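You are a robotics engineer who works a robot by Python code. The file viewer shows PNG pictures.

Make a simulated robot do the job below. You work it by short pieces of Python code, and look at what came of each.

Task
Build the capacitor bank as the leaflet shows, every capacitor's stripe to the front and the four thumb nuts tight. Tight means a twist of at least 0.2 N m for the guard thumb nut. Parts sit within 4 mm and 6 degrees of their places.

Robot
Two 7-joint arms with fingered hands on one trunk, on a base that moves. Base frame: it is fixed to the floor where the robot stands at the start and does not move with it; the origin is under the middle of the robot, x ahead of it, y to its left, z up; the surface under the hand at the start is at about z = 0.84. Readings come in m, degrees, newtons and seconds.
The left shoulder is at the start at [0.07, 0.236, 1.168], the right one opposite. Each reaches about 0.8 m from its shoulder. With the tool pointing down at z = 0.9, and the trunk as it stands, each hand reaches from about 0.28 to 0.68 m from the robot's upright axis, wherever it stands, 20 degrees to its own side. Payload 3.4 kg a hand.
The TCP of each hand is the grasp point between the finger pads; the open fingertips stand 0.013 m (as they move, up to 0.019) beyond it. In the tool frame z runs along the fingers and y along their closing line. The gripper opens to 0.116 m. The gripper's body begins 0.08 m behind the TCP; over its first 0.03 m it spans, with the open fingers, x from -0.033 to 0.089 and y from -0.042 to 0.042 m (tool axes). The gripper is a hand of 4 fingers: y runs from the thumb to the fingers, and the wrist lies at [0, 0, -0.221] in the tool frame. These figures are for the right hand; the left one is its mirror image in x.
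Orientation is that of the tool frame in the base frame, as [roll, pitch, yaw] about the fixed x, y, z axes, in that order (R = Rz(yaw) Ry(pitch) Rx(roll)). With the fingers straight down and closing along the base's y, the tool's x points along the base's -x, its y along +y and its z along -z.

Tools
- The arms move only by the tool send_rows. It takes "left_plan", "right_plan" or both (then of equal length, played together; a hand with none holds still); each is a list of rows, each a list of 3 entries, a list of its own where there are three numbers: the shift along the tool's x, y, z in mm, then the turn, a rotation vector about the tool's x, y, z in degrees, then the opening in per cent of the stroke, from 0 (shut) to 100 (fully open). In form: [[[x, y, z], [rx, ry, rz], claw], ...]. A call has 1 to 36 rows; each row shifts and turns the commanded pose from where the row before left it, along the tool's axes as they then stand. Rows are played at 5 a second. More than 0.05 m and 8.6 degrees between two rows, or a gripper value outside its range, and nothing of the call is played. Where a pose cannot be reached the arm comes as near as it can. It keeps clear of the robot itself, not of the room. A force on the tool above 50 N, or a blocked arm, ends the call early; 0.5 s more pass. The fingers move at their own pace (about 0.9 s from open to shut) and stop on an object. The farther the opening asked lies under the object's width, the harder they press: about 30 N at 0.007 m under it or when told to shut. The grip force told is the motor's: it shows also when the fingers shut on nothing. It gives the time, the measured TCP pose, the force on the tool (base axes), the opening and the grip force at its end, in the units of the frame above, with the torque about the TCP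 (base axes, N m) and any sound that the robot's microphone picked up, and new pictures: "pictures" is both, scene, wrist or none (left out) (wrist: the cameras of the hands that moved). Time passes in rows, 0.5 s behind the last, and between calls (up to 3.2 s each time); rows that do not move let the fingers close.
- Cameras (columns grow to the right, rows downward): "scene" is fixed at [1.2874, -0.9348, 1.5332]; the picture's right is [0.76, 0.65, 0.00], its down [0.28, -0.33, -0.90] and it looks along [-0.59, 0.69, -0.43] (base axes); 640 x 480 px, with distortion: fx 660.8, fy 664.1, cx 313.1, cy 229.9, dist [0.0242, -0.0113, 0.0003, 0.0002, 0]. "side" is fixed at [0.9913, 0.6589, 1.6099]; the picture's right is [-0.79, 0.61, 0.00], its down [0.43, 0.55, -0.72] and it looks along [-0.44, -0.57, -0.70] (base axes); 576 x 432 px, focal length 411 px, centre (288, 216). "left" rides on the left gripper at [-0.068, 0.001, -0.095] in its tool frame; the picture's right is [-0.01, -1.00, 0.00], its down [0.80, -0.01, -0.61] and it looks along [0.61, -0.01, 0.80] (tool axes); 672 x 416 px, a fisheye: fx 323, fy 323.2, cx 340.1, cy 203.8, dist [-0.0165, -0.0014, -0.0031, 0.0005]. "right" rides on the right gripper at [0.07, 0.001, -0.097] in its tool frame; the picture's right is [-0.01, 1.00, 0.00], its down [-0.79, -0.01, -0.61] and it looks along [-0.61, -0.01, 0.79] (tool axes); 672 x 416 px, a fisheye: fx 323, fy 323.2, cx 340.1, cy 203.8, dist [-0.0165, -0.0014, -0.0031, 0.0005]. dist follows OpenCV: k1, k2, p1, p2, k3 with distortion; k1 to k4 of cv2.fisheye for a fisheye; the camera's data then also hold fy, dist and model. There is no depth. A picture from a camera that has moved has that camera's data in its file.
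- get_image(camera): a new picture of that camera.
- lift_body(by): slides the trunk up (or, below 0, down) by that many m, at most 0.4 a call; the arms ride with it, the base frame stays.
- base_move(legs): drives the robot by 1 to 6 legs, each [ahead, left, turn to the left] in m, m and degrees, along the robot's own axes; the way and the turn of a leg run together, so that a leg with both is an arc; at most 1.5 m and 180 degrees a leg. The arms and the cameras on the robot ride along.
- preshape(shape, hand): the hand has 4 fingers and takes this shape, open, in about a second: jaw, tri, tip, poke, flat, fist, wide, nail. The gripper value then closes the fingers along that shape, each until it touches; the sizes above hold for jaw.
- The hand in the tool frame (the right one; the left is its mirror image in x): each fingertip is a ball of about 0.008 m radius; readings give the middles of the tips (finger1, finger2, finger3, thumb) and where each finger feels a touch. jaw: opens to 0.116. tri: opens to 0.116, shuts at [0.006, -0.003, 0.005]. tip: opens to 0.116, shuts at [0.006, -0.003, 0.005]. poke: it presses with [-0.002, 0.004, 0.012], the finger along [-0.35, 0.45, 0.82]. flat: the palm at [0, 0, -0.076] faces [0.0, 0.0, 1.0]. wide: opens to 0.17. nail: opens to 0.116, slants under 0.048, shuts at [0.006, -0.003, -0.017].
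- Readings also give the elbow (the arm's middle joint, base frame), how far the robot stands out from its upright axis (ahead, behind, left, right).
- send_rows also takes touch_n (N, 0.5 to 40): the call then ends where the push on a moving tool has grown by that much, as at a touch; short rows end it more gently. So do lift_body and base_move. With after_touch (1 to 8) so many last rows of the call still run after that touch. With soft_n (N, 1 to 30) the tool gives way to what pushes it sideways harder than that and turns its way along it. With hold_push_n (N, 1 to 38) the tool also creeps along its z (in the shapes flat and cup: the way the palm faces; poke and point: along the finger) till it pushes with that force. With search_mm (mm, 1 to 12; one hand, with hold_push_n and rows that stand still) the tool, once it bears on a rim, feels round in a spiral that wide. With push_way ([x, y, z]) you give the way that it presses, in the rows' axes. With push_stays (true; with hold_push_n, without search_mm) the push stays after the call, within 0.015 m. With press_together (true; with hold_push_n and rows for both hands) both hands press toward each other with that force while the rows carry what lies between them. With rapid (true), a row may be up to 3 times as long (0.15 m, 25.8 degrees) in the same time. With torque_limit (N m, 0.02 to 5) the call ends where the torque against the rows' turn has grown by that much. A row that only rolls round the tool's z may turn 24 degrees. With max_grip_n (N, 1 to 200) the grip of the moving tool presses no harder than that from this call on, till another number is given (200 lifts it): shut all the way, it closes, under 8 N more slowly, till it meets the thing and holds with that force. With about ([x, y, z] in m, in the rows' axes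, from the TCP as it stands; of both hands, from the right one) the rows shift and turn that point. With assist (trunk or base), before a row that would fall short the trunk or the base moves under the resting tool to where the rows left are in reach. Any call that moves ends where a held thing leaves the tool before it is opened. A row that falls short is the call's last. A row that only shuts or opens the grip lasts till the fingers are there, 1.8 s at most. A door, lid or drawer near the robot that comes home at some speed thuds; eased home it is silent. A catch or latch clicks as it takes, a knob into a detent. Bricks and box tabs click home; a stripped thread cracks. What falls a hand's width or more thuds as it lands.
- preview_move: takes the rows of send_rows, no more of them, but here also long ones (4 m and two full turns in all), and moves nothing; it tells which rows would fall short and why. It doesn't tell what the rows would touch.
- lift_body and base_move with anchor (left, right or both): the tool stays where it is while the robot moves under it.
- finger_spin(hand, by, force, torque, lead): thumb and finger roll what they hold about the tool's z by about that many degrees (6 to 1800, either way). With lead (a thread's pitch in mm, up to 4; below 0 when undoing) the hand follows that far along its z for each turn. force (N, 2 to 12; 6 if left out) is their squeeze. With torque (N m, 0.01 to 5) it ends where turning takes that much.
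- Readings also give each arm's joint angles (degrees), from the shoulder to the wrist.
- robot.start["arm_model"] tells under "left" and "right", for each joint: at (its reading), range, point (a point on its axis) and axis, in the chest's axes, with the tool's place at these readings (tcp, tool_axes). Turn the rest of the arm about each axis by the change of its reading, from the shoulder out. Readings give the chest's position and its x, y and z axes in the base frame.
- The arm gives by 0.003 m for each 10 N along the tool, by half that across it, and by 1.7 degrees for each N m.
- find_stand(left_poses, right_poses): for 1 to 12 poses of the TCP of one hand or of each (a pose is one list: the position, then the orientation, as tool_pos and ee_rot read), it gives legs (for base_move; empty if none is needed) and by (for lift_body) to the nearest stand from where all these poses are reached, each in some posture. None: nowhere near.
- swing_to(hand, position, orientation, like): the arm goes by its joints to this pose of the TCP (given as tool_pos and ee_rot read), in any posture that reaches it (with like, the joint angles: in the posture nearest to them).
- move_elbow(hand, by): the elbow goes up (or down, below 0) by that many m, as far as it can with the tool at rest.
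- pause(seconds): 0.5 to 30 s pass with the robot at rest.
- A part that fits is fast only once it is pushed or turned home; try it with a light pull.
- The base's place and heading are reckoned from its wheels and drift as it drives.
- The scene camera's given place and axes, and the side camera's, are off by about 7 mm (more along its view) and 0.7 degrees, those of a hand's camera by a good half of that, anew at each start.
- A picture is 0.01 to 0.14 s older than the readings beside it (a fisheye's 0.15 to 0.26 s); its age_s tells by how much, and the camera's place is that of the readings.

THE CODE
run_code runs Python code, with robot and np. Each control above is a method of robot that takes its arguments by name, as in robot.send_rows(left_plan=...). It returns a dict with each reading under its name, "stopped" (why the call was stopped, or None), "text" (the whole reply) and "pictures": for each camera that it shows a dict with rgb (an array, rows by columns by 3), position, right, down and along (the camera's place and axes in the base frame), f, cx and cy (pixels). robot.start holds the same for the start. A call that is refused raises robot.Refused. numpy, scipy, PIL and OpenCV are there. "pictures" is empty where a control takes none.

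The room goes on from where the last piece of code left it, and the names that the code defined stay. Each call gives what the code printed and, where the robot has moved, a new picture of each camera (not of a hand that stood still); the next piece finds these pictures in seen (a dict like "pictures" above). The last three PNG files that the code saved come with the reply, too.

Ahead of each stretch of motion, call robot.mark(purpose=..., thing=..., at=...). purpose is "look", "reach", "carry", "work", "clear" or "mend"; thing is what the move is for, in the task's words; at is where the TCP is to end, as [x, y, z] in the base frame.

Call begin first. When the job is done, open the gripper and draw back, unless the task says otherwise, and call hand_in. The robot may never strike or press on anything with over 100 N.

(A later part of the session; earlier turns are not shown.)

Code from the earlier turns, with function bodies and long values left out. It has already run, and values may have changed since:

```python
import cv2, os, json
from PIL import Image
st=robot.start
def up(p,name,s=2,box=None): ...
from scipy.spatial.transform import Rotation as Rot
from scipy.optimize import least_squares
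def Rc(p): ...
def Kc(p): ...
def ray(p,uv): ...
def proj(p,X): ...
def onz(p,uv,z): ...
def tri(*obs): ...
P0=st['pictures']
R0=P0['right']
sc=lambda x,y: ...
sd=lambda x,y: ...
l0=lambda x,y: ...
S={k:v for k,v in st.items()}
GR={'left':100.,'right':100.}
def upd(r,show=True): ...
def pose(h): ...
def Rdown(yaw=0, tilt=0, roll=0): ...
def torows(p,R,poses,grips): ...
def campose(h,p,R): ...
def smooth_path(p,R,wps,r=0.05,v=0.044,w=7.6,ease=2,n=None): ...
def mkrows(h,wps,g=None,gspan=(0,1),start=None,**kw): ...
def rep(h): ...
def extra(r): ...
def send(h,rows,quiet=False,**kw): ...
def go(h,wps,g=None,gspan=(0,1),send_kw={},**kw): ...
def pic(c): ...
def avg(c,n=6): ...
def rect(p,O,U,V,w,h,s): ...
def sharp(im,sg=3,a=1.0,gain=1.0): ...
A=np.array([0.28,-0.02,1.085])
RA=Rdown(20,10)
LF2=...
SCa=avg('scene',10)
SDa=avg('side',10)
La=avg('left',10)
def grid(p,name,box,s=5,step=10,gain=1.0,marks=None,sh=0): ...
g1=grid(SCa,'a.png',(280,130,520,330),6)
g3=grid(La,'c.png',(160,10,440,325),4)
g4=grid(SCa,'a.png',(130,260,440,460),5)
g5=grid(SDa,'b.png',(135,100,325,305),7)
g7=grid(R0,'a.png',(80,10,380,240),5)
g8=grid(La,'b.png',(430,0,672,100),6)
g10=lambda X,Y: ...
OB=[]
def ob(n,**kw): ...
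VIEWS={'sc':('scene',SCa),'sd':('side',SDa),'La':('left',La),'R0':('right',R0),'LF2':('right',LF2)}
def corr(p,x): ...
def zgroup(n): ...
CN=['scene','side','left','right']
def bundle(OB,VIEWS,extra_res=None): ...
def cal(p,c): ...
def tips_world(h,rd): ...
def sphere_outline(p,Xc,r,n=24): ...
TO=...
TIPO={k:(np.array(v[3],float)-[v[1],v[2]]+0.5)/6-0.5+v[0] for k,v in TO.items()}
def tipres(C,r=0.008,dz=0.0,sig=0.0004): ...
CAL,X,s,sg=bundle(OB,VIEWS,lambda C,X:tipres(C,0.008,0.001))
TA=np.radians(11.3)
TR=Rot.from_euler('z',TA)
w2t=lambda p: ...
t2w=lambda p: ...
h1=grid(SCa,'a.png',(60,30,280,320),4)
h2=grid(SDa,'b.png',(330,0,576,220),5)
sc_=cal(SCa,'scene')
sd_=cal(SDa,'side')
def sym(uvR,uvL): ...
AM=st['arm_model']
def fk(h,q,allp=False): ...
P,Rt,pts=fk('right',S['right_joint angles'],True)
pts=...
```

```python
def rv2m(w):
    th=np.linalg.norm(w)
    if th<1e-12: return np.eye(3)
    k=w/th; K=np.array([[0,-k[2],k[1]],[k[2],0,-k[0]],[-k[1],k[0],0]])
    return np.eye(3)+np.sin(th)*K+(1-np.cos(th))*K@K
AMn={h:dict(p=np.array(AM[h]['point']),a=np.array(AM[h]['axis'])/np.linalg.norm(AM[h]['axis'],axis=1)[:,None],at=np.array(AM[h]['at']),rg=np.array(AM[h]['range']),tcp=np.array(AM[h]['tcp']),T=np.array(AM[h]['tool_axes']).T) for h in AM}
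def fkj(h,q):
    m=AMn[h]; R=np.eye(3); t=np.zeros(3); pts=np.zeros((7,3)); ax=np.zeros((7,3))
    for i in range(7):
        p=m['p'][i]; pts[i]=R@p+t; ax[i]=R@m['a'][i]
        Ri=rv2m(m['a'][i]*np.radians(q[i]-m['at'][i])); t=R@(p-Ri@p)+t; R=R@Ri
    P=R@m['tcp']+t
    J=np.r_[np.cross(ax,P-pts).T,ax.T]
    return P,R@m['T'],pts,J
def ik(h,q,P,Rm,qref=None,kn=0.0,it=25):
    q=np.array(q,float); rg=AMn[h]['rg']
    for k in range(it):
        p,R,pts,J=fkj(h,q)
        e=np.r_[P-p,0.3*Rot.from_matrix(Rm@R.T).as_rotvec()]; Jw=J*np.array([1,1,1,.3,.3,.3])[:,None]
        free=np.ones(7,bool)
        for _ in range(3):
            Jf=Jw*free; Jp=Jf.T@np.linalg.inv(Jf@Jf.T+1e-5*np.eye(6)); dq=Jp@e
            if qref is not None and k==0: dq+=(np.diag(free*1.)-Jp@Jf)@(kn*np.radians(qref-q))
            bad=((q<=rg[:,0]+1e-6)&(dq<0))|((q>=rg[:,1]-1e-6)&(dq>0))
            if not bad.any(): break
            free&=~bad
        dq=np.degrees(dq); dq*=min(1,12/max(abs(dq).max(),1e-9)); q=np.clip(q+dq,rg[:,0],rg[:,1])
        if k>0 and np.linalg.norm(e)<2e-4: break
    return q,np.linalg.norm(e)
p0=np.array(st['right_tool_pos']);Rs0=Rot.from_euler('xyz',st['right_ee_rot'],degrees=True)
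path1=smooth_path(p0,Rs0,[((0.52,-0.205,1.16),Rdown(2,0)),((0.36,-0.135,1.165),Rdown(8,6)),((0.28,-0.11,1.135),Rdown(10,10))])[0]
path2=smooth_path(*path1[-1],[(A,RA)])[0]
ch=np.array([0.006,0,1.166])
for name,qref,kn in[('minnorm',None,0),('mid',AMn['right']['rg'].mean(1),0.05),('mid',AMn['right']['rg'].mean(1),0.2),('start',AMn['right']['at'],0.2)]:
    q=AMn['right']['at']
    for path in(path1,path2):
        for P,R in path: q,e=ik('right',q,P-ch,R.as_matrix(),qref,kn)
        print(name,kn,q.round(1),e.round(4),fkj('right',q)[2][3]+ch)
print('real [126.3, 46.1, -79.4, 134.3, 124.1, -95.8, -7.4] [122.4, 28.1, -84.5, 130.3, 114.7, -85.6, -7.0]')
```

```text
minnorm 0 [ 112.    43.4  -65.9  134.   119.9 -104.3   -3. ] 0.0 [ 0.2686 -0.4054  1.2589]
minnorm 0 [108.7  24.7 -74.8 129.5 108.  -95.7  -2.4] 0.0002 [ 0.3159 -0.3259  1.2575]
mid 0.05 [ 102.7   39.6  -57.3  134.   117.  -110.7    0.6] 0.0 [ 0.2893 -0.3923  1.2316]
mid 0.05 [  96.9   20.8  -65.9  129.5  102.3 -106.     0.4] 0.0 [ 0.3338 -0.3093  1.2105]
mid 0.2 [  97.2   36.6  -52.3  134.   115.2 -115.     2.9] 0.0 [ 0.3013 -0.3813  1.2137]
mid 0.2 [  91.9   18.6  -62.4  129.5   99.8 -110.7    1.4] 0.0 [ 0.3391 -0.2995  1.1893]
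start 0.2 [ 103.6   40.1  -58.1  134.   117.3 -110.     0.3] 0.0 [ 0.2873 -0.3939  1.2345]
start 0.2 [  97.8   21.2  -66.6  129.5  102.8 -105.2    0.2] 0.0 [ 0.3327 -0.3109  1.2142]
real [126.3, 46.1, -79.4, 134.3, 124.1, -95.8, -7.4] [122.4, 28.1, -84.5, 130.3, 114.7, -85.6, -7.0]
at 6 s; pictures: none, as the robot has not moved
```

```python
def swivel(h,pts):
    s,e,w=pts[1],pts[3],pts[5]; u=(w-s)/np.linalg.norm(w-s)
    o=np.cross([0,0,1.],u); o/=np.linalg.norm(o); up_=np.cross(u,o)
    if h=='right': o=-o
    return np.degrees(np.arctan2((e-s)@up_,(e-s)@o))
def iks(h,P,Rm,psi,q0=None):
    def f(q):
        p,R,pts,J=fkj(h,q); return np.r_[(P-p)*1000,np.degrees(Rot.from_matrix(Rm@R.T).as_rotvec())*3,(swivel(h,pts)-psi)*0.3]
    s=least_squares(f,AMn[h]['at'] if q0 is None else q0,method='lm',max_nfev=300); return s.x,np.linalg.norm(s.fun[:6])
BP=np.array([[a,b,z] for b in np.linspace(-0.365,0.058,15) for a,z in zip(np.linspace(0.24,0.383,8),np.linspace(0.845,1.104,8))])
def segd(P,a,b):
    t=np.clip((P-a)@(b-a)/((b-a)@(b-a)),0,1); return np.linalg.norm(P-(a+t[:,None]*(b-a)),axis=1).min()
def clearance(pts_t,tcp_t):
    return min(segd(BP,pts_t[1],pts_t[3])-0.06,segd(BP,pts_t[3],pts_t[3]+1e-4)-0.08,segd(BP,pts_t[3],pts_t[5])-0.055,segd(BP,pts_t[5],tcp_t)-0.05)
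def evalstand(h,stand,tg,psi=15):
    a0,b0,hd,dl=stand; Rb=Rot.from_euler('z',hd,degrees=True); o=np.array([a0,b0,0])+Rb.apply([0.006,0,1.166+dl])
    P=Rb.inv().apply(np.array(tg)-o); S_=AMn[h]['p'][1]; d=P+[0,0,.221]-S_; D=np.linalg.norm(d)
    if D>0.578 or D<0.236: return 'D%.3f  ---'%D
    az=np.degrees(np.arctan2(d[1],d[0])); q0=AMn[h]['at'].copy(); q0[1]=(az if h=='left' else -az)+40
    q,e=iks(h,P,Rdown(az).as_matrix(),psi,q0); pts=fkj(h,q)[2]
    rg=AMn[h]['rg']; mg=np.minimum(q-rg[:,0],rg[:,1]-q)[[0,1,2,4,5]].min()
    return 'D%.3f az%4.0f mg%4.0f cl%4.0f e%.0f q %s'%(D,az,mg,1000*clearance(Rb.apply(pts)+o,np.array(tg)),e,q.round().astype(int))
TG=dict(pFR=(0.266,0.199,0.915),pFRh=(0.266,0.199,1.04),pFL=(0.266,0.339,0.915),pBL=(0.334,0.339,0.915),rFR=(0.229,0.154,0.97),rFRh=(0.229,0.154,1.07),rFL=(0.229,0.384,0.97),rBL=(0.371,0.384,0.97),rBR=(0.371,0.154,0.97),
C1=(0.473,0.342,0.905),C2=(0.521,0.209,0.905),C3=(0.473,0.113,0.905),C4=(0.553,0.005,0.905),C5=(0.772,-0.037,0.905),C6=(0.414,-0.51,0.905),blue=(0.505,-0.16,0.862),cop=(0.619,-0.18,0.868),W1=(0.695,-0.034,0.85),W2=(0.503,-0.51,0.85),
T1=(0.58,-0.376,0.935),T4=(0.575,-0.555,0.935),G=(0.685,0.228,0.86),N2=(0.681,0.035,0.852),N3=(0.502,-0.387,0.852),N4=(0.686,-0.337,0.852))
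for stand in[(0.13,-0.25,-10,0.15),(0.13,-0.27,-35,0.15)]:
    print(stand)
    for n,t in TG.items(): print('  ',n.ljust(5),evalstand('left',stand,t))
```

```text
(0.13, -0.25, -10, 0.15)
   pFR   D0.293 az  94 mg -13 cl  92 e0 q [  90  160 -131  131 -120   61  -17]
   pFRh  D0.237 az  94 mg -22 cl 109 e0 q [  78  169 -104  143  -96   71  -22]
   pFL   D0.412 az  96 mg  -1 cl 195 e0 q [  95  148 -122  101 -101   62  -37]
   pBL   D0.421 az  86 mg  11 cl 195 e0 q [  96  136 -123   98  -99   62  -38]
   rFR   D0.223  ---
   rFRh  D0.187  ---
   rFL   D0.433 az 102 mg  -3 cl 195 e0 q [  89  150 -112   95  -92   68  -43]
   rBL   D0.452 az  83 mg  19 cl 195 e0 q [  90  128 -112   89  -90   68  -46]
   rBR   D0.257 az  65 mg  11 cl  46 e0 q [  82  136 -116  139 -111   65  -18]
   C1    D0.478 az  68 mg  10 cl 184 e0 q [ 112  111 -137   81  -94   63  -48]
   C2    D0.414 az  51 mg-357 cl 129 e0 q [ 473  103 -504  101 -102   61  -36]
   C3    D0.332 az  42 mg   9 cl  48 e0 q [ 101  104 -138  122 -114   60  -22]
   C4    D0.366 az  16 mg  35 cl  80 e0 q [  77   74 -112  113 -109   61  -28]
   C5    D0.563 az   9 mg  44 cl 102 e0 q [  75   29 -103   39  -82   67  -70]
   C6    D0.544 az -60 mg -10 cl  31 e0 q [  76  -33 -120   52  -85   65  -64]
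   blue  D0.375 az -16 mg  24 cl  64 e0 q [  79   40 -123  111 -116   57  -25]
   cop   D0.465 az -12 mg  33 cl 107 e0 q [  77   32 -114   85  -99   59  -43]
   W1    D0.515 az  10 mg  43 cl  80 e0 q [  69   43 -104   66  -94   58  -54]
   W2    D0.599  ---
   T1    D0.509 az -36 mg  22 cl 129 e0 q [  84   -1 -113   69  -88   67  -56]
   T4    D0.642  ---
   G     D0.564 az  40 mg  53 cl  76 e0 q [ 56  56 -84  38 -84  62 -70]
   N2    D0.506 az  18 mg  48 cl  85 e0 q [ 66  53 -99  70 -95  58 -52]
   N3    D0.504 az -44 mg  17 cl  61 e0 q [  76   -6 -121   71  -95   58  -51]
   N4    D0.592  ---
(0.13, -0.27, -35, 0.15)
   pFR   D0.370 az 135 mg -45 cl  92 e0 q [  93  192 -122  112 -106   62  -30]
   pFRh  D0.327 az 135 mg -52 cl 109 e0 q [  80  199 -108  123  -90   72  -32]
   pFL   D0.495 az 132 mg -23 cl 160 e0 q [  97  170 -116   74  -91   64  -52]
   pBL   D0.492 az 124 mg -16 cl 160 e0 q [  97  163 -117   76  -91   64  -51]
   rFR   D0.315 az 144 mg -61 cl  70 e0 q [  85  208 -119  126 -103   66  -26]
   rFRh  D0.290 az 144 mg -66 cl 104 e0 q [  75  213 -108  132  -87   75  -29]
   rFL   D0.527 az 136 mg -20 cl 160 e0 q [  94  167 -111   61  -84   71  -60]
   rBL   D0.520 az 120 mg  -5 cl 160 e0 q [  94  152 -112   64  -84   70  -59]
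   rBR   D0.303 az 115 mg -33 cl  46 e0 q [  85  180 -118  129 -105   66  -24]
   C1    D0.520 az 107 mg   6 cl 126 e0 q [ 102  141 -122   64  -88   64  -57]
   C2    D0.427 az  94 mg   3 cl  99 e0 q [  97  144 -124   97 -100   61  -38]
   C3    D0.334 az  92 mg  -7 cl  34 e0 q [  93  154 -129  121 -114   60  -23]
   C4    D0.322 az  63 mg  15 cl  67 e0 q [  94  126 -132  124 -116   60  -21]
   C5    D0.493 az  45 mg  52 cl 131 e0 q [ 36  80 -62  75 -92  63 -51]
   C6    D0.445 az -42 mg  28 cl  67 e0 q [  84    5 -118   91  -98   62  -42]
   blue  D0.298 az  22 mg  29 cl  66 e0 q [  15   83  -68  130 -135   58   -9]
   cop   D0.377 az  23 mg  50 cl 131 e0 q [  52   77  -92  110 -114   58  -26]
   W1    D0.452 az  48 mg-314 cl  94 e0 q [-380   77  346   89 -104   57  -40]
   W2    D0.495 az -31 mg  29 cl  94 e0 q [  76    8 -118   74  -97   58  -49]
   T1    D0.397 az -10 mg  31 cl 147 e0 q [  88   43 -116  105 -100   64  -35]
   T4    D0.528 az -25 mg  29 cl 136 e0 q [  82    6 -111   60  -85   67  -60]
   G     D0.553 az  79 mg -17 cl  67 e0 q [ 142  112 -164   47  -86   61  -65]
   N2    D0.458 az  58 mg -17 cl  84 e0 q [ 132  108 -164   87 -103   57  -41]
   N3    D0.404 az -22 mg  25 cl  70 e0 q [  78   31 -122  103 -112   56  -30]
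   N4    D0.488 az   4 mg  39 cl 128 e0 q [  71   43 -108   77  -98   58  -47]
at 6 s; pictures: none, as the robot has not moved
```

```python
def evalstand(h,stand,tg,psi=15,raw=False):
    a0,b0,hd,dl=stand; Rb=Rot.from_euler('z',hd,degrees=True); o=np.array([a0,b0,0])+Rb.apply([0.006,0,1.166+dl])
    P=Rb.inv().apply(np.array(tg)-o); S_=AMn[h]['p'][1]; d=P+[0,0,.221]-S_; D=np.linalg.norm(d)
    if D>0.578 or D<0.236: return None if raw else 'D%.3f  ---'.ljust(74)%D
    az=np.degrees(np.arctan2(d[1],d[0])); sg=1 if h=='left' else -1
    q0=np.array([85,sg*az+40,-112,90,sg*-98,sg*62,-40.])
    q,e=iks(h,P,Rdown(az).as_matrix(),psi,q0); pts=fkj(h,q)[2]
    rg=AMn[h]['rg']; mg=np.minimum(q-rg[:,0],rg[:,1]-q)[[0,1,2,4,5]].min(); cl=clearance(Rb.apply(pts)+o,np.array(tg))
    if raw: return D,mg,cl,q
    return 'D%.3f az%4.0f mg%4.0f cl%4.0f e%.0f q %s'%(D,az,mg,1000*cl,e,q.round().astype(int))
for stand in[(0.04,0.0,48,0.15),(0.10,-0.06,15,0.15)]:
    print(stand)
    for n,t in TG.items(): print('  ',n.ljust(5),evalstand('right',stand,t,5).ljust(75),evalstand('right',stand,t,30)[13:])
```

```text
(0.04, 0.0, 48, 0.15)
   pFR   D0.353 az  42 mg  31 cl  54 e0 q [  79   22 -116  117   67  -69  -30]        mg  14 cl  92 e0 q [  98    9 -133  117   78  -50  -23]
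   pFRh  D0.308 az  42 mg  35 cl 109 e0 q [  91   27 -102  127   84  -80  -30]        mg  27 cl 109 e0 q [ 114   18 -120  127   97  -59  -30]
   pFL   D0.479 az  42 mg  25 cl  76 e0 q [  77    2 -108   80   80  -70  -49]        mg  17 cl 139 e0 q [  92   -6 -126   80  100  -54  -49]
   pBL   D0.484 az  33 mg  32 cl  81 e0 q [  77    9 -106   78   80  -70  -50]        mg  20 cl 136 e0 q [  91    2 -127   78  100  -55  -50]
   rFR   D0.289 az  50 mg  33 cl  70 e0 q [  86   21 -114  132   69  -74  -25]        mg  19 cl  70 e0 q [ 107    9 -128  132   79  -53  -19]
   rFRh  D0.262 az  50 mg  32 cl 104 e0 q [ 94  25 -98 138  87 -83 -27]               mg  33 cl 104 e0 q [ 119   18 -114  138   99  -61  -28]
   rFL   D0.505 az  46 mg  14 cl 104 e0 q [  81   -9 -104   70   86  -75  -56]        mg   9 cl 161 e0 q [  95  -14 -121   70  108  -62  -58]
   rBL   D0.515 az  30 mg  28 cl 101 e0 q [  81    5 -101   66   87  -75  -58]        mg  23 cl 150 e0 q [  94    0 -123   66  109  -63  -60]
   rBR   D0.306 az  20 mg  38 cl  46 e0 q [  84   49 -109  128   71  -74  -27]        mg  10 cl  46 e0 q [ 110   36 -137  128   82  -53  -22]
   C1    D0.528 az  17 mg  38 cl  80 e0 q [  74   15 -101   60   84  -69  -59]        mg  22 cl 118 e0 q [  86   10 -125   60  106  -57  -61]
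   C2    D0.448 az   3 mg  46 cl 106 e0 q [ 71  45 -99  90  76 -69 -44]               mg  16 cl 124 e0 q [  94   37 -131   90   93  -52  -42]
   C3    D0.356 az  -2 mg  47 cl  50 e0 q [ 65  63 -99 116  65 -68 -30]               mg   6 cl  53 e0 q [ 101   52 -141  116   76  -49  -22]
   C4    D0.363 az -27 mg  47 cl  95 e0 q [  1  79 -31 114  66 -68 -31]               mg -12 cl 116 e0 q [ 118   75 -159  114   78  -49  -24]
   C5    D0.546 az -40 mg  46 cl 106 e0 q [ 52  63 -69  51  86 -69 -64]               mg  33 cl 130 e0 q [  77   63 -114   51  109  -59  -66]
   C6    D0.472 az-118 mg -16 cl  66 e0 q [ 104  163 -114   82   78  -69  -48]        mg  -7 cl  76 e0 q [  88  154 -127   82   98  -53  -47]
   blue  D0.340 az -61 mg  -1 cl   8 e0 q [ 111  131 -148  120   54  -64  -24]        mg  10 cl  46 e0 q [  85  112 -137  120   60  -47  -10]
   cop   D0.428 az -60 mg  -3 cl  44 e0 q [ 125  118 -150   96   69  -65  -39]        mg  14 cl 114 e0 q [  90  102 -133   96   84  -48  -34]
   W1    D0.501 az -39 mg  52 cl  76 e0 q [ 27  68 -51  72  76 -63 -51]               mg  35 cl 125 e0 q [  70   70 -112   72   97  -50  -50]
   W2    D0.531 az-108 mg   3 cl  20 e0 q [ 116  144 -125   59   80  -64  -59]        mg   9 cl  41 e0 q [ 103  135 -138   59  103  -52  -59]
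   T1    D0.446 az -89 mg   8 cl  61 e0 q [ 104  139 -118   91   79  -71  -45]        mg  17 cl 100 e0 q [  80  130 -118   91   97  -55  -44]
   T4    D0.570 az-103 mg  23 cl  62 e0 q [ 116  124 -122   32   90  -73  -74]        mg  11 cl  82 e0 q [ 105  119 -136   32  115  -67  -76]
   G     D0.586  ---                                                                                                                               
   N2    D0.502 az -30 mg  51 cl  88 e0 q [ 44  62 -70  71  77 -64 -52]               mg  29 cl 127 e0 q [  76   61 -118   71   97  -50  -51]
   N3    D0.442 az -98 mg  -5 cl -23 e0 q [ 110  152 -129   92   69  -63  -40]        mg   8 cl   8 e0 q [  93  139 -136   92   84  -47  -35]
   N4    D0.540 az -77 mg  -9 cl  31 e0 q [ 141  117 -156   54   82  -64  -61]        mg -22 cl  76 e0 q [ 132  106 -169   54  105  -53  -62]
(0.1, -0.06, 15, 0.15)
   pFR   D0.503 az  71 mg  -8 cl  48 e0 q [  74  -31 -115   71   82  -70  -54]        mg -16 cl  76 e0 q [  90  -39 -126   71  103  -56  -55]
   pFRh  D0.473 az  71 mg  -4 cl 109 e0 q [ 88 -27 -99  82  90 -82 -51]               mg  -8 cl 109 e0 q [ 107  -31 -108   82  110  -66  -54]
   pFL   D0.636  ---                                                                                                                               
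   pBL   D0.643  ---                                                                                                                               
   rFR   D0.442 az  75 mg  -3 cl  70 e0 q [  82  -26 -109   92   82  -75  -45]        mg -10 cl  70 e0 q [ 102  -33 -116   92  101  -58  -45]
   rFRh  D0.424 az  75 mg  -1 cl 104 e0 q [ 92 -24 -95  97  91 -84 -44]               mg  -4 cl 104 e0 q [ 113  -27 -101   97  110  -67  -48]
   rFL   D0.665  ---                                                                                                                               
   rBL   D0.680  ---                                                                                                                               
   rBR   D0.463 az  57 mg  12 cl  46 e0 q [  82  -11 -106   85   83  -75  -48]        mg   5 cl  46 e0 q [  99  -18 -120   85  103  -59  -49]
   C1    D0.685  ---                                                                                                                               
   C2    D0.591  ---                                                                                                                               
   C3    D0.491 az  43 mg  22 cl  44 e0 q [  76   -1 -109   76   80  -69  -51]        mg  14 cl  48 e0 q [  90   -9 -127   76  100  -54  -51]
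   C4    D0.464 az  25 mg  41 cl  99 e0 q [  75   20 -106   85   77  -69  -46]        mg  19 cl 115 e0 q [  92   12 -128   85   96  -53  -45]
   C5    D0.619  ---                                                                                                                               
   C6    D0.357 az -68 mg  14 cl  94 e0 q [ 106  132 -133  116   65  -68  -30]        mg  28 cl  95 e0 q [  75  119 -119  116   76  -49  -22]
   blue  D0.376 az   7 mg  42 cl  49 e0 q [  64   53 -105  111   60  -64  -30]        mg   9 cl  65 e0 q [  91   41 -138  111   70  -46  -20]
   cop   D0.458 az  -2 mg  50 cl  66 e0 q [ 64  48 -96  87  73 -65 -44]               mg  17 cl 132 e0 q [  88   41 -130   87   90  -49  -41]
   W1    D0.575 az  12 mg  26 cl  51 e0 q [  67    3 -100   26   89  -64  -76]        mg  23 cl  64 e0 q [  72    1 -124   26  114  -59  -77]
   W2    D0.438 az -56 mg -14 cl  99 e0 q [ 134  116 -161   93   68  -63  -39]        mg  -6 cl 111 e0 q [ 109   98 -153   93   83  -46  -34]
   T1    D0.398 az -32 mg  44 cl  97 e0 q [  9  81 -32 105  75 -71 -37]               mg -16 cl 125 e0 q [ 128   75 -163  105   90  -52  -35]
   T4    D0.475 az -55 mg -11 cl 155 e0 q [ 142  104 -158   82   81  -72  -49]        mg  52 cl 177 e0 q [ 14  95 -50  82 101 -56 -50]
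   G     D0.713  ---                                                                                                                               
   N2    D0.595  ---                                                                                                                               
   N3    D0.382 az -38 mg  34 cl  28 e0 q [-32  71  -4 109  60 -63 -30]               mg  14 cl  44 e0 q [  85   86 -133  109   70  -46  -20]
   N4    D0.520 az -23 mg  51 cl  54 e0 q [ 54  54 -80  64  79 -64 -56]               mg  28 cl  99 e0 q [  76   52 -119   64  101  -51  -56]
at 6 s; pictures: none, as the robot has not moved
```

```python
from scipy.ndimage import map_coordinates, gaussian_filter1d
def circ(c,r,n=36,a0=0,a1=360,R=None):
    t=np.radians(np.linspace(a0,a1,n,endpoint=(a1-a0)<360)); P=np.c_[np.cos(t),np.sin(t),0*t]; T=np.c_[-np.sin(t),np.cos(t),0*t]
    if R is not None: P=R.apply(P);T=R.apply(T)
    return np.c_[np.array(c)+r*P,T]
def seg(a,b,n=12,m=0.1):
    a=np.array(a,float);b=np.array(b,float); t=np.linspace(m,1-m,n)[:,None]; d=(b-a)/np.linalg.norm(b-a)
    return np.c_[a+t*(b-a),np.tile(d,(n,1))]
def cylsil(p,a,b,r,n=8,m=0.1,sides=(1,-1)):
    a=np.array(a,float);b=np.array(b,float); d=(b-a)/np.linalg.norm(b-a); w=p['position']-a; w-=d*(w@d); D=np.linalg.norm(w); w/=D; s=np.cross(d,w)
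    c=r/D; out=[]
    for k in sides:
        o=r*(c*w+k*np.sqrt(1-c*c)*s); out.append(seg(a+o,b+o,n,m))
    return np.vstack(out)
def place(E,o,R): return np.c_[R.apply(E[:,:3])+o,R.apply(E[:,3:])]
def Rz(d): return Rot.from_euler('z',d,degrees=True)
def edges(p,E,w=3.0,thr=4.0):
    uv=proj(p,E[:,:3]); t=proj(p,E[:,:3]+1e-4*E[:,3:])-uv; t/=np.linalg.norm(t,axis=1,keepdims=True)+1e-12; n=np.c_[-t[:,1],t[:,0]]
    s=np.arange(-w-2,w+2.01,0.25); im=p.setdefault('_f',p['rgb'].astype(np.float32))
    G=0
    for k in(-1,0,1):
        Q=uv[:,None]+s[None,:,None]*n[:,None]+k*t[:,None]
        G=G+cv2.remap(im,Q[...,0].astype(np.float32),Q[...,1].astype(np.float32),cv2.INTER_CUBIC)/3
    g=np.linalg.norm(gaussian_filter1d(G,2.5,axis=1,order=1),axis=2)*4
    gw=g*np.exp(-0.5*(s/(w*1.0))**2); gw[:,abs(s)>w]=0
    pk=np.zeros_like(g,bool); pk[:,1:-1]=(g[:,1:-1]>=g[:,:-2])&(g[:,1:-1]>=g[:,2:]); gw*=pk
    i=np.clip(gw.argmax(1),1,len(s)-2); k=np.arange(len(i)); a,b,c=g[k,i-1],g[k,i],g[k,i+1]
    off=s[i]+0.25*np.clip(0.5*(a-c)/(a-2*b+c-1e-9),-1,1)
    H,W=im.shape[:2]; ok=(gw[k,i]>0)&(b>thr)&(uv[:,0]>3)&(uv[:,0]<W-4)&(uv[:,1]>3)&(uv[:,1]<H-4)
    return uv+off[:,None]*n,n,ok
def efit(model,x0,scale,ws=(5,3,2,2),prior=None,thr=4.0,fs=0.5,extra=None):
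    """model(x)-> list of (pic,E). x in units of scale"""
    x=np.array(x0,float); scale=np.array(scale,float); xp=x.copy()
    for w in ws:
        M=[edges(p,E,w,thr) for p,E in model(x)]
        def res(d):
            r=[(((proj(p,E[:,:3])-m[0])*m[1]).sum(1))[m[2]] for (p,E),m in zip(model(x+d*scale),M)]
            if prior is not None: r.append((x+d*scale-xp)/np.array(prior)*0.5)
            if extra is not None: r.append(extra(x+d*scale))
            return np.concatenate(r)
        s=least_squares(res,np.zeros(len(x)),loss='cauchy',f_scale=max(fs,w/4),diff_step=None); x=x+s.x*scale
    sd_=np.sqrt(np.diag(np.linalg.pinv(s.jac.T@s.jac)))*scale*0.5
    print('fit n=%d/%d med|r|=%.2f inl=%.2f'%(len(s.fun),sum(len(m[2]) for m in M),np.median(abs(s.fun)),np.mean(abs(s.fun)<0.7)),'sd',sd_.round(5))
    return x
def show(p,E,name,s=None,pad=25,gain=1.2,box=None):
    uv=proj(p,E[:,:3]); H,W=p['rgb'].shape[:2]
    if box is None:
        m=(uv[:,0]>-20)&(uv[:,0]<W+20)&(uv[:,1]>-20)&(uv[:,1]<H+20); u=uv[m]
        box=(max(0,int(u[:,0].min()-pad)),max(0,int(u[:,1].min()-pad)),min(W,int(u[:,0].max()+pad)),min(H,int(u[:,1].max()+pad)))
    if s is None: s=min(8,1200/(box[2]-box[0]),900/(box[3]-box[1]))
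    g=grid(p,name,box,s,gain=gain); im=np.array(Image.open(name))
    for u,v in uv: cv2.circle(im,(int(round(((u-box[0]+0.5)*s-0.5)*4)),int(round(((v-box[1]+0.5)*s-0.5)*4))),5,(255,0,255),-1,cv2.LINE_AA,2)
    Image.fromarray(im).save(name); print(name,'box',box,'s',s); return g
La_=cal(La,'left'); R0_=cal(R0,'right'); LF2_=cal(LF2,'right')
for n,p,g,uvs,z in[('C2 foot top',La_,g3,[(459,108),(648,77),(669,255)],0.85),('C3 foot',La_,g3,[(797,300),(893,160),(1046,260)],0.85),('C6',R0_,g7,[(358,72),(515,178),(415,372)],0.85)]:
    P=onz(p,[g(*u) for u in uvs],z); print(n,np.linalg.norm(np.diff(P,axis=0),axis=1))
def capc(n): return (X[n+'w']+X[n+'r'])/2
def capang(n): d=X[n+'r']-X[n+'w']; return np.degrees(np.arctan2(d[1],d[0]))
def m(x):
    out=[]
    for n,ps in[('C2',[La_,sd_,sc_]),('C3',[La_,sd_]),('C6',[R0_,sc_]),('C5',[sc_,sd_])]:
        c=capc(n)
        for p in ps: out.append((p,cylsil(p,[c[0],c[1],0.855],[c[0],c[1],0.915],x[0])))
    return out
print(efit(m,[0.023],[0.001]))
for n,p,g,uv in[('C2w',sc_,g1,(727,425)),('C5w',sc_,g1,(1087,811)),('C5r',sc_,g1,(1161,832)),('C6w',sc_,g4,(91,388)),('C6w',R0_,g7,(148,293)),('C4w',La_,g8,(447,145))]:
    s=least_squares(lambda z:proj(p,[X[n][0],X[n][1],z[0]])[0]-g(*uv),[0.93]); print(n,'collar z',s.x,s.fun)
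for p,g,uv,n in[(sc_,g4,(132,395),'C6'),(sc_,g1,(1123,829),'C5')]:
    c=capc(n); s=least_squares(lambda z:proj(p,[c[0],c[1],z[0]])[0]-g(*uv),[0.93]); print(n,'top z',s.x,s.fun)
print('foot thick',tri((sc_,g1(1147,1078)),(sd_,g5(490,1270)))[0],[ (onz(sc_,g1(1147,1108),0.84)),onz(sc_,g1(1147,1078),0.85)])
Image.fromarray(sharp(rect(La_,t2w([0.40,0.42,0.8586]),t2w([0,-1,0]),t2w([-1,0,0]),0.30,0.20,5000),6,0.7)).save('a.png')
```

```text
C2 foot top [0.0537 0.0536]
C3 foot [0.0508 0.0544]
C6 [0.0494 0.0545]
fit n=144/144 med|r|=0.23 inl=0.90 sd [0.0001]
[0.0248]
C2w collar z [0.926] [0.1654 0.0089]
C5w collar z [0.9262] [0.3131 0.0309]
C5r collar z [0.9252] [-0.5485 -0.0586]
C6w collar z [0.9274] [ 0.4168 -0.054 ]
C6w collar z [0.9286] [0.2746 0.5255]
C4w collar z [0.9243] [-0.0068  0.0224]
C6 top z [0.9237] [ 0.0703 -0.0087]
C5 top z [0.923] [-0.1054 -0.0108]
foot thick [0.7929 0.0946 0.8506] [array([0.7927, 0.0949, 0.84  ]), array([0.7911, 0.096 , 0.85  ])]
at 6 s; pictures: a.png
```

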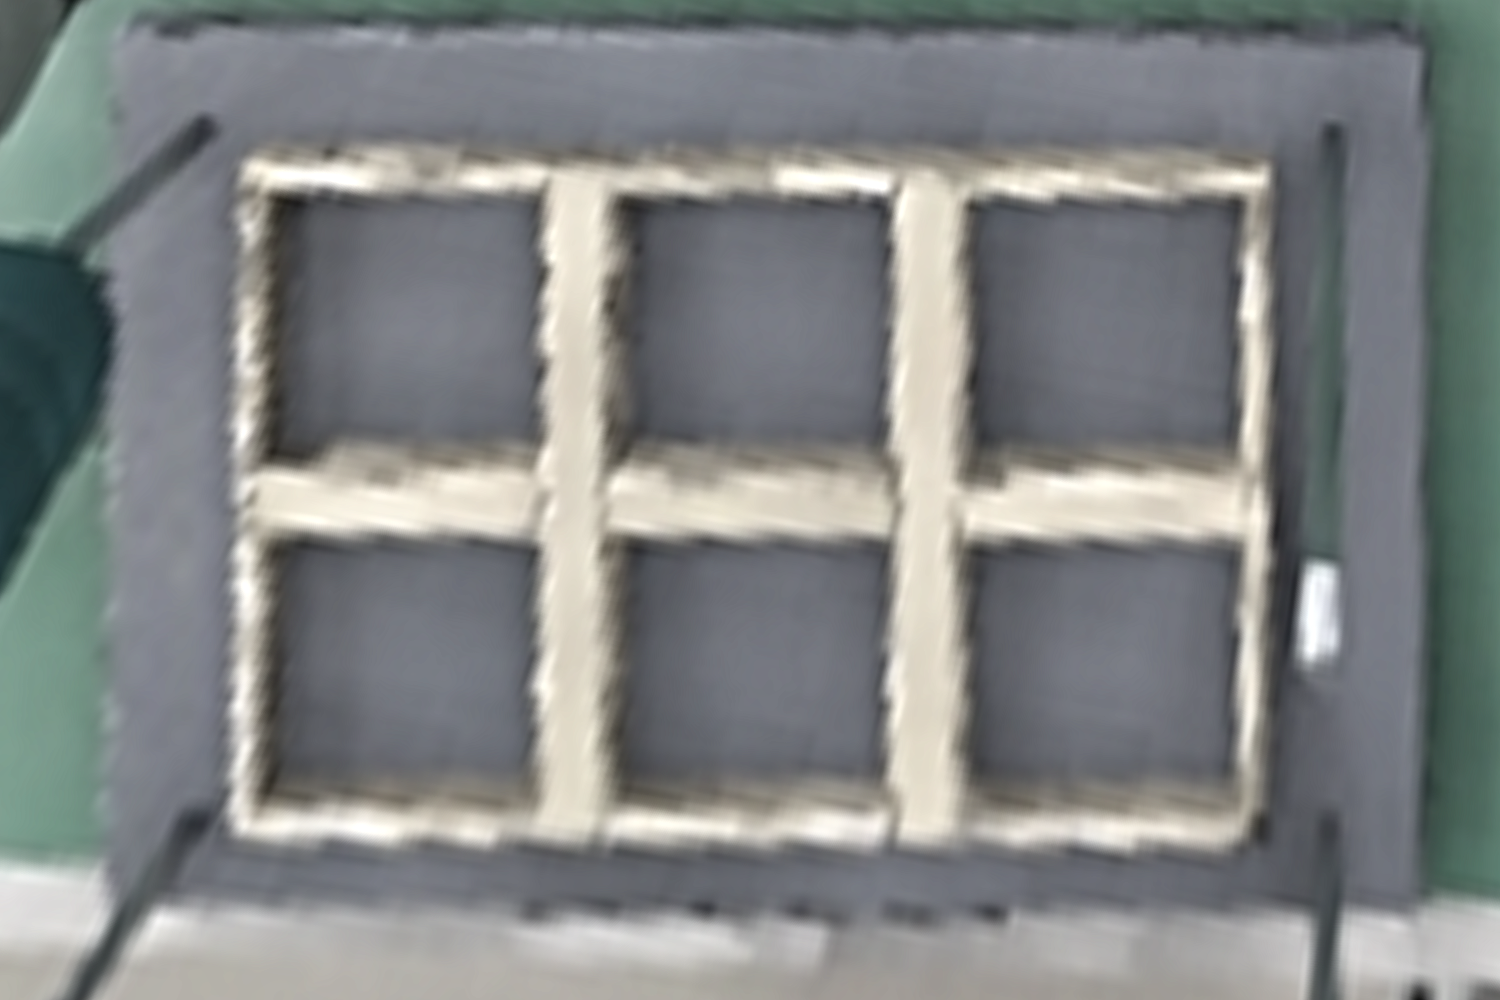

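```python
MOUNT={}
for h in('left','right'):
    Rt=Rot.from_euler('xyz',st[h+'_ee_rot'],degrees=True); P=P0[h]
    MOUNT[h]=(Rt.inv().apply(P['position']-np.array(st[h+'_tool_pos'])),Rt.inv()*Rot.from_matrix(Rc(P)))
def toolfrom(p,h='right'):
    R=Rot.from_matrix(Rc(p))*MOUNT[h][1].inv(); return p['position']-R.apply(MOUNT[h][0]),R
tp,tR=toolfrom(LF2); print(MOUNT['right'][0],tp,tR.as_euler('xyz',degrees=True),S['right_tool_pos'],S['right_ee_rot'])
def send2(rl,rr,**kw):
    n=max(len(rl),len(rr)); z=lambda r:r+[[[0,0,0],[0,0,0],r[-1][2]]]*(n-len(r))
    rl,rr=z(rl),z(rr); r=robot.send_rows(left_plan=rl,right_plan=rr,**kw); upd(r); GR['left']=rl[-1][2]; GR['right']=rr[-1][2]; rep('left'); rep('right'); extra(r); return r
c6=capc('C6'); print(c6,capang('C6'))
robot.mark(purpose='reach',thing='capacitor',at=[c6[0],c6[1],0.907])
r=upd(robot.lift_body(by=0.15)); rep('right'); print(S['chest position'])
yw=capang('C6')
wps=[((0.38,-0.30,1.22),Rdown(30,4)),((c6[0],c6[1],1.17),Rdown(yw-5),0.08),((c6[0],c6[1],1.0),Rdown(yw))]
rr=mkrows('right',wps,g=68)
rl=mkrows('left',[((0.40,0.50,1.265),Rdown(20))],n=len(rr))
print(len(rr),robot.preview_move(left_plan=rl,right_plan=rr)['text'])
```

```text
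[ 0.0698 -0.0009 -0.0961] [ 0.2794 -0.0234  1.0904] [ 179.9305   10.4436 -159.7043] [0.2813, -0.0234, 1.0888] [180.0, 10.4, -159.7]
[ 0.5058 -0.4191  0.9434] 46.77421650652245
t 7.9 stopped None
right pos [0.2806, -0.0238, 1.2376] rot [180.0, 10.3, -159.7] F [-0.4, 0.0, 0.4] T [0.0, -0.05, 0.01] w 0.116 gf 0.0 q [122.7, 28.2, -84.9, 130.4, 114.8, -85.3, -7.1] elb [0.2824, -0.3412, 1.4545]
[0.0033, 0.0005, 1.3172]
16 every row is in reach
left fingertips at the last pose, as now bent (base frame): [[0.394, 0.568, 1.262], [0.358, 0.555, 1.262], [0.403, 0.431, 1.262], [0.439, 0.444, 1.262]]
right fingertips at the last pose, as now bent (base frame): [[0.444, -0.387, 0.995], [0.47, -0.359, 0.995], [0.566, -0.45, 0.995], [0.54, -0.477, 0.995]]
at 8 s; pictures: scene, right, left, side
```

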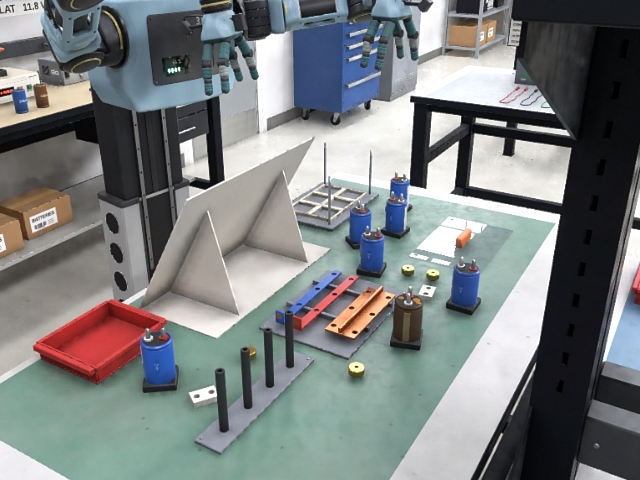

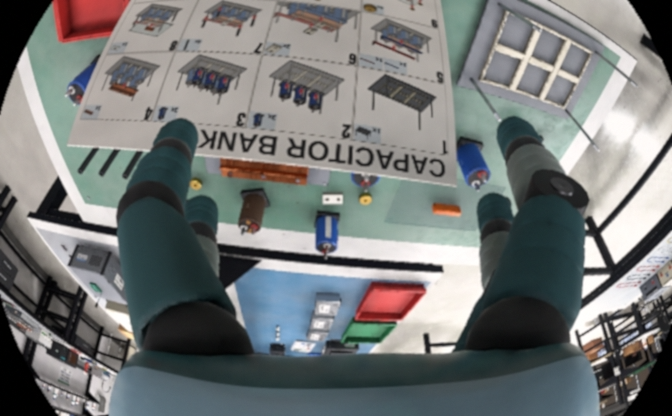

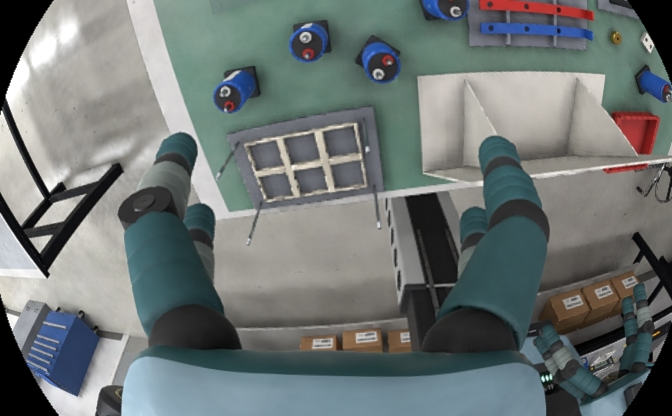

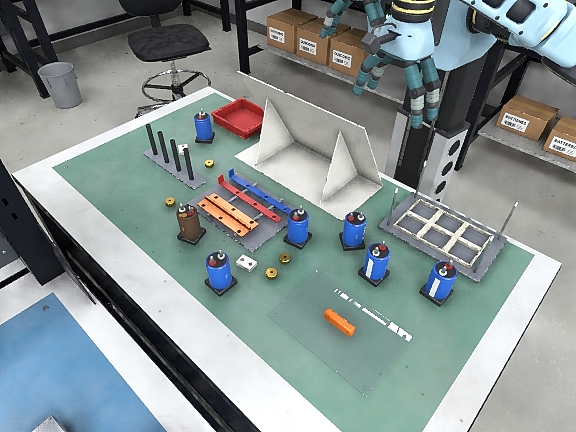

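```python
tp,tR=toolfrom(seen['right']); print('cam-derived',tp,tR.as_euler('xyz',degrees=True),S['right_tool_pos'],S['right_ee_rot'])
VR1=avg('right',4); VL1=avg('left',4)
r=send2(rl,rr,pictures='wrist')
for p in(r['pictures']['right'],pic('right')):
    tp,tR=toolfrom(p); print('cam-derived',tp,tR.as_euler('xyz',degrees=True),p['age_s'])
print(S['chest position'],S['chest axes'],S['robot x, y, heading'],S['right_fingertips'])
VR2=avg('right',4)
def capmodel(p,o,R,parts='tcsf'):
    """o: centre of foot bottom, R: cap frame (x: white->red)"""
    E=[]
    up_=R.apply([0,0,1.]); v=R.inv().apply(p['position']-o); az=np.degrees(np.arctan2(v[1],v[0]))
    if 't' in parts: E.append(place(circ([0,0,CAPH],0.0208,30),o,R))
    if 'c' in parts:
        for s_ in(-1,1): E.append(place(circ([0.012*s_,0,COLH],0.0075,14),o,R))
    if 's' in parts: E.append(cylsil(p,o+up_*0.012,o+up_*0.08,0.025,8))
    if 'f' in parts:
        c=[(-1,-1),(1,-1),(1,1),(-1,1)]
        for i in range(4):
            a=np.r_[np.array(c[i])*0.027,0];b=np.r_[np.array(c[(i+1)%4])*0.027,0]; mid=(a+b)/2
            if (v-mid)[:2]@mid[:2]>0: E.append(place(seg(a,b,8),o,R))
    return np.vstack(E)
CAPH=0.083; COLH=0.086
p=cal(VR2,'right'); g=show(p,capmodel(p,np.r_[c6[:2],0.84],Rz(yw)),'a.png')
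```

```text
cam-derived [ 0.2806 -0.0238  1.2393] [ 179.9195   10.3489 -159.7319] [0.2806, -0.0238, 1.2376] [180.0, 10.3, -159.7]
t 12.3 stopped None
left pos [0.3996, 0.4994, 1.2676] rot [179.9, 0.0, -160.1] F [0.0, -0.6, -0.2] T [0.0, 0.01, -0.02] w 0.116 gf 0.2 q [119.9, 83.7, -94.2, 90.3, -86.5, 115.4, -63.0] elb [0.121, 0.5069, 1.3591]
right pos [0.5048, -0.4185, 1.0002] rot [180.0, 0.1, -133.4] F [-0.4, 0.1, -0.4] T [-0.01, 0.0, 0.0] w 0.0814 gf 0.0 q [80.8, 64.0, -96.6, 79.0, 89.0, -74.5, -121.3] elb [0.2113, -0.4678, 1.3041]
  > left joints allow a turn about the tool's z of: [100.0, -230.0]
  > right joints allow a turn about the tool's z of: [290.0, -50.0]
cam-derived [ 0.5033 -0.4186  1.0024] [ 179.8528    0.1769 -133.1872] 0.224
cam-derived [ 0.5033 -0.4186  1.0024] [ 179.8528    0.1769 -133.1872] 0.224
[0.0032, -0.0009, 1.3308] [[1.0, 0.0, -0.0023], [0.0, 1.0, -0.0002], [0.0023, 0.0002, 1.0]] [-0.0021, -0.001, -0.0] [[0.0188, 0.0466, 0.0051], [-0.0185, 0.047, 0.0048], [-0.0187, -0.0467, 0.0054], [0.0191, -0.0479, 0.0048]]
a.png box (277, 16, 405, 165) s 6.040268456375839
at 12 s; pictures: scene, right, left, side, a.png
```

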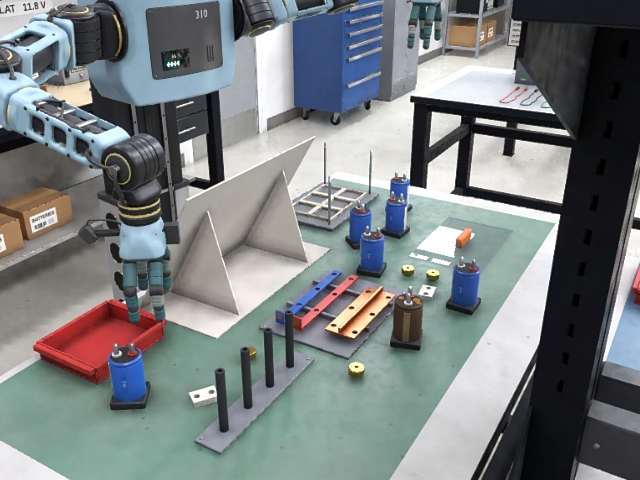

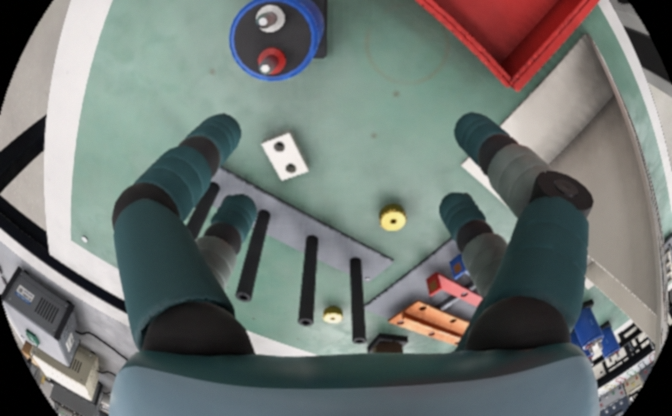

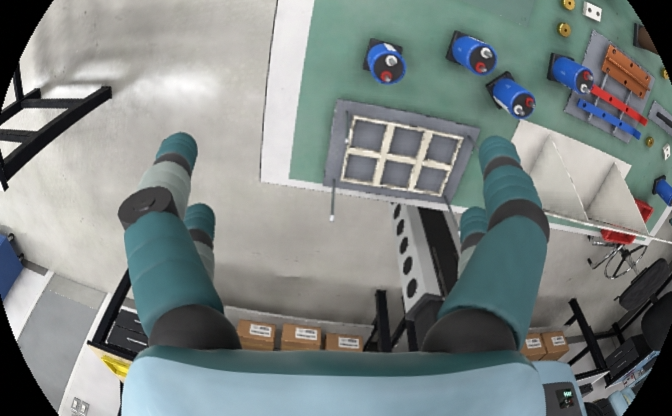

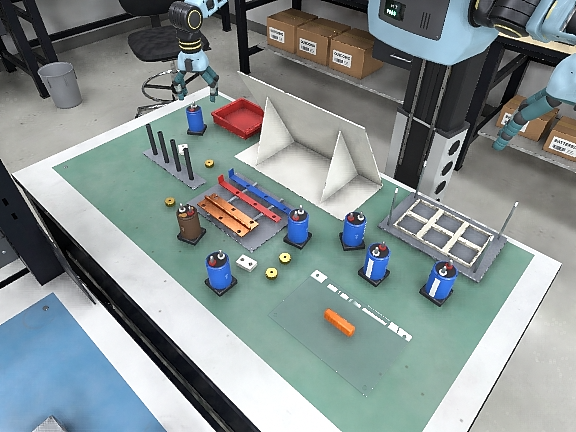

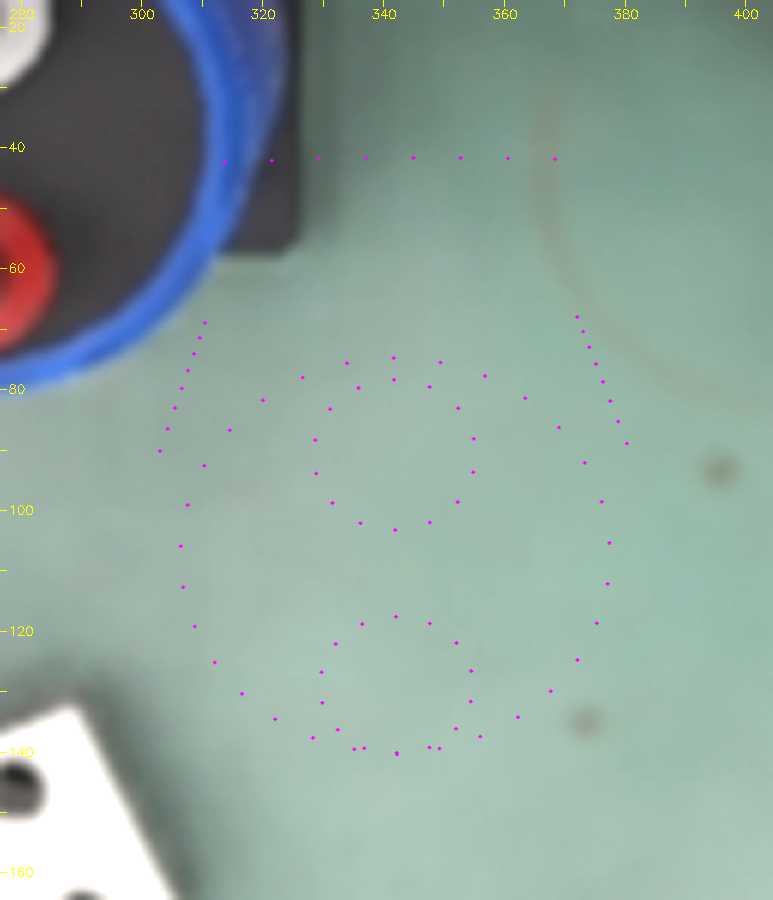

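```python
SCb=avg('scene',6); SDb=avg('side',6)
def diffim(a,b):
    d=np.abs(cv2.GaussianBlur(a['rgb'].astype(np.float32),(0,0),0.8)-cv2.GaussianBlur(b['rgb'].astype(np.float32),(0,0),0.8)).max(2)
    im=(b['rgb']*0.6).astype(np.uint8); im[d>35]=(255,0,255); return im
Image.fromarray(np.hstack([diffim(SCa,SCb),np.pad(diffim(SDa,SDb),((0,48),(0,0),(0,0)))])).save('b.png')
p=cal(VR2,'right'); w_=onz(p,(270,18),0.926); r_=onz(p,(272,61),0.926); print(w_,r_)
def fitcap(ps,c,ang,parts='tc',z=0.84,ws=(5,3,2,2)):
    m=lambda x:[(p,capmodel(p,np.array([x[0],x[1],z]),Rz(x[2]),parts)) for p in ps]
    x=efit(m,[c[0],c[1],ang],[1e-3,1e-3,1],ws); return x,m(x)
x,M=fitcap([p],(w_+r_)/2,np.degrees(np.arctan2(*(r_-w_)[1::-1]))); print(x)
g=show(p,capmodel(p,np.r_[x[:2],0.84],Rz(x[2])),'a.png')
ps=cal(SCb,'scene'); show(ps,capmodel(ps,np.r_[x[:2],0.84],Rz(x[2])),'c.png')
c6n=x
```

```text
[ 0.4948 -0.4853  0.926 ] [ 0.5121 -0.4679  0.926 ]
fit n=57/58 med|r|=0.92 inl=0.37 sd [0.0001 0.0001 0.5918]
[ 0.5034 -0.4766 43.7906]
a.png box (210, 0, 353, 99) s 8
c.png box (83, 321, 175, 435) s 7.894736842105263
at 12 s; pictures: b.png, a.png, c.png
```

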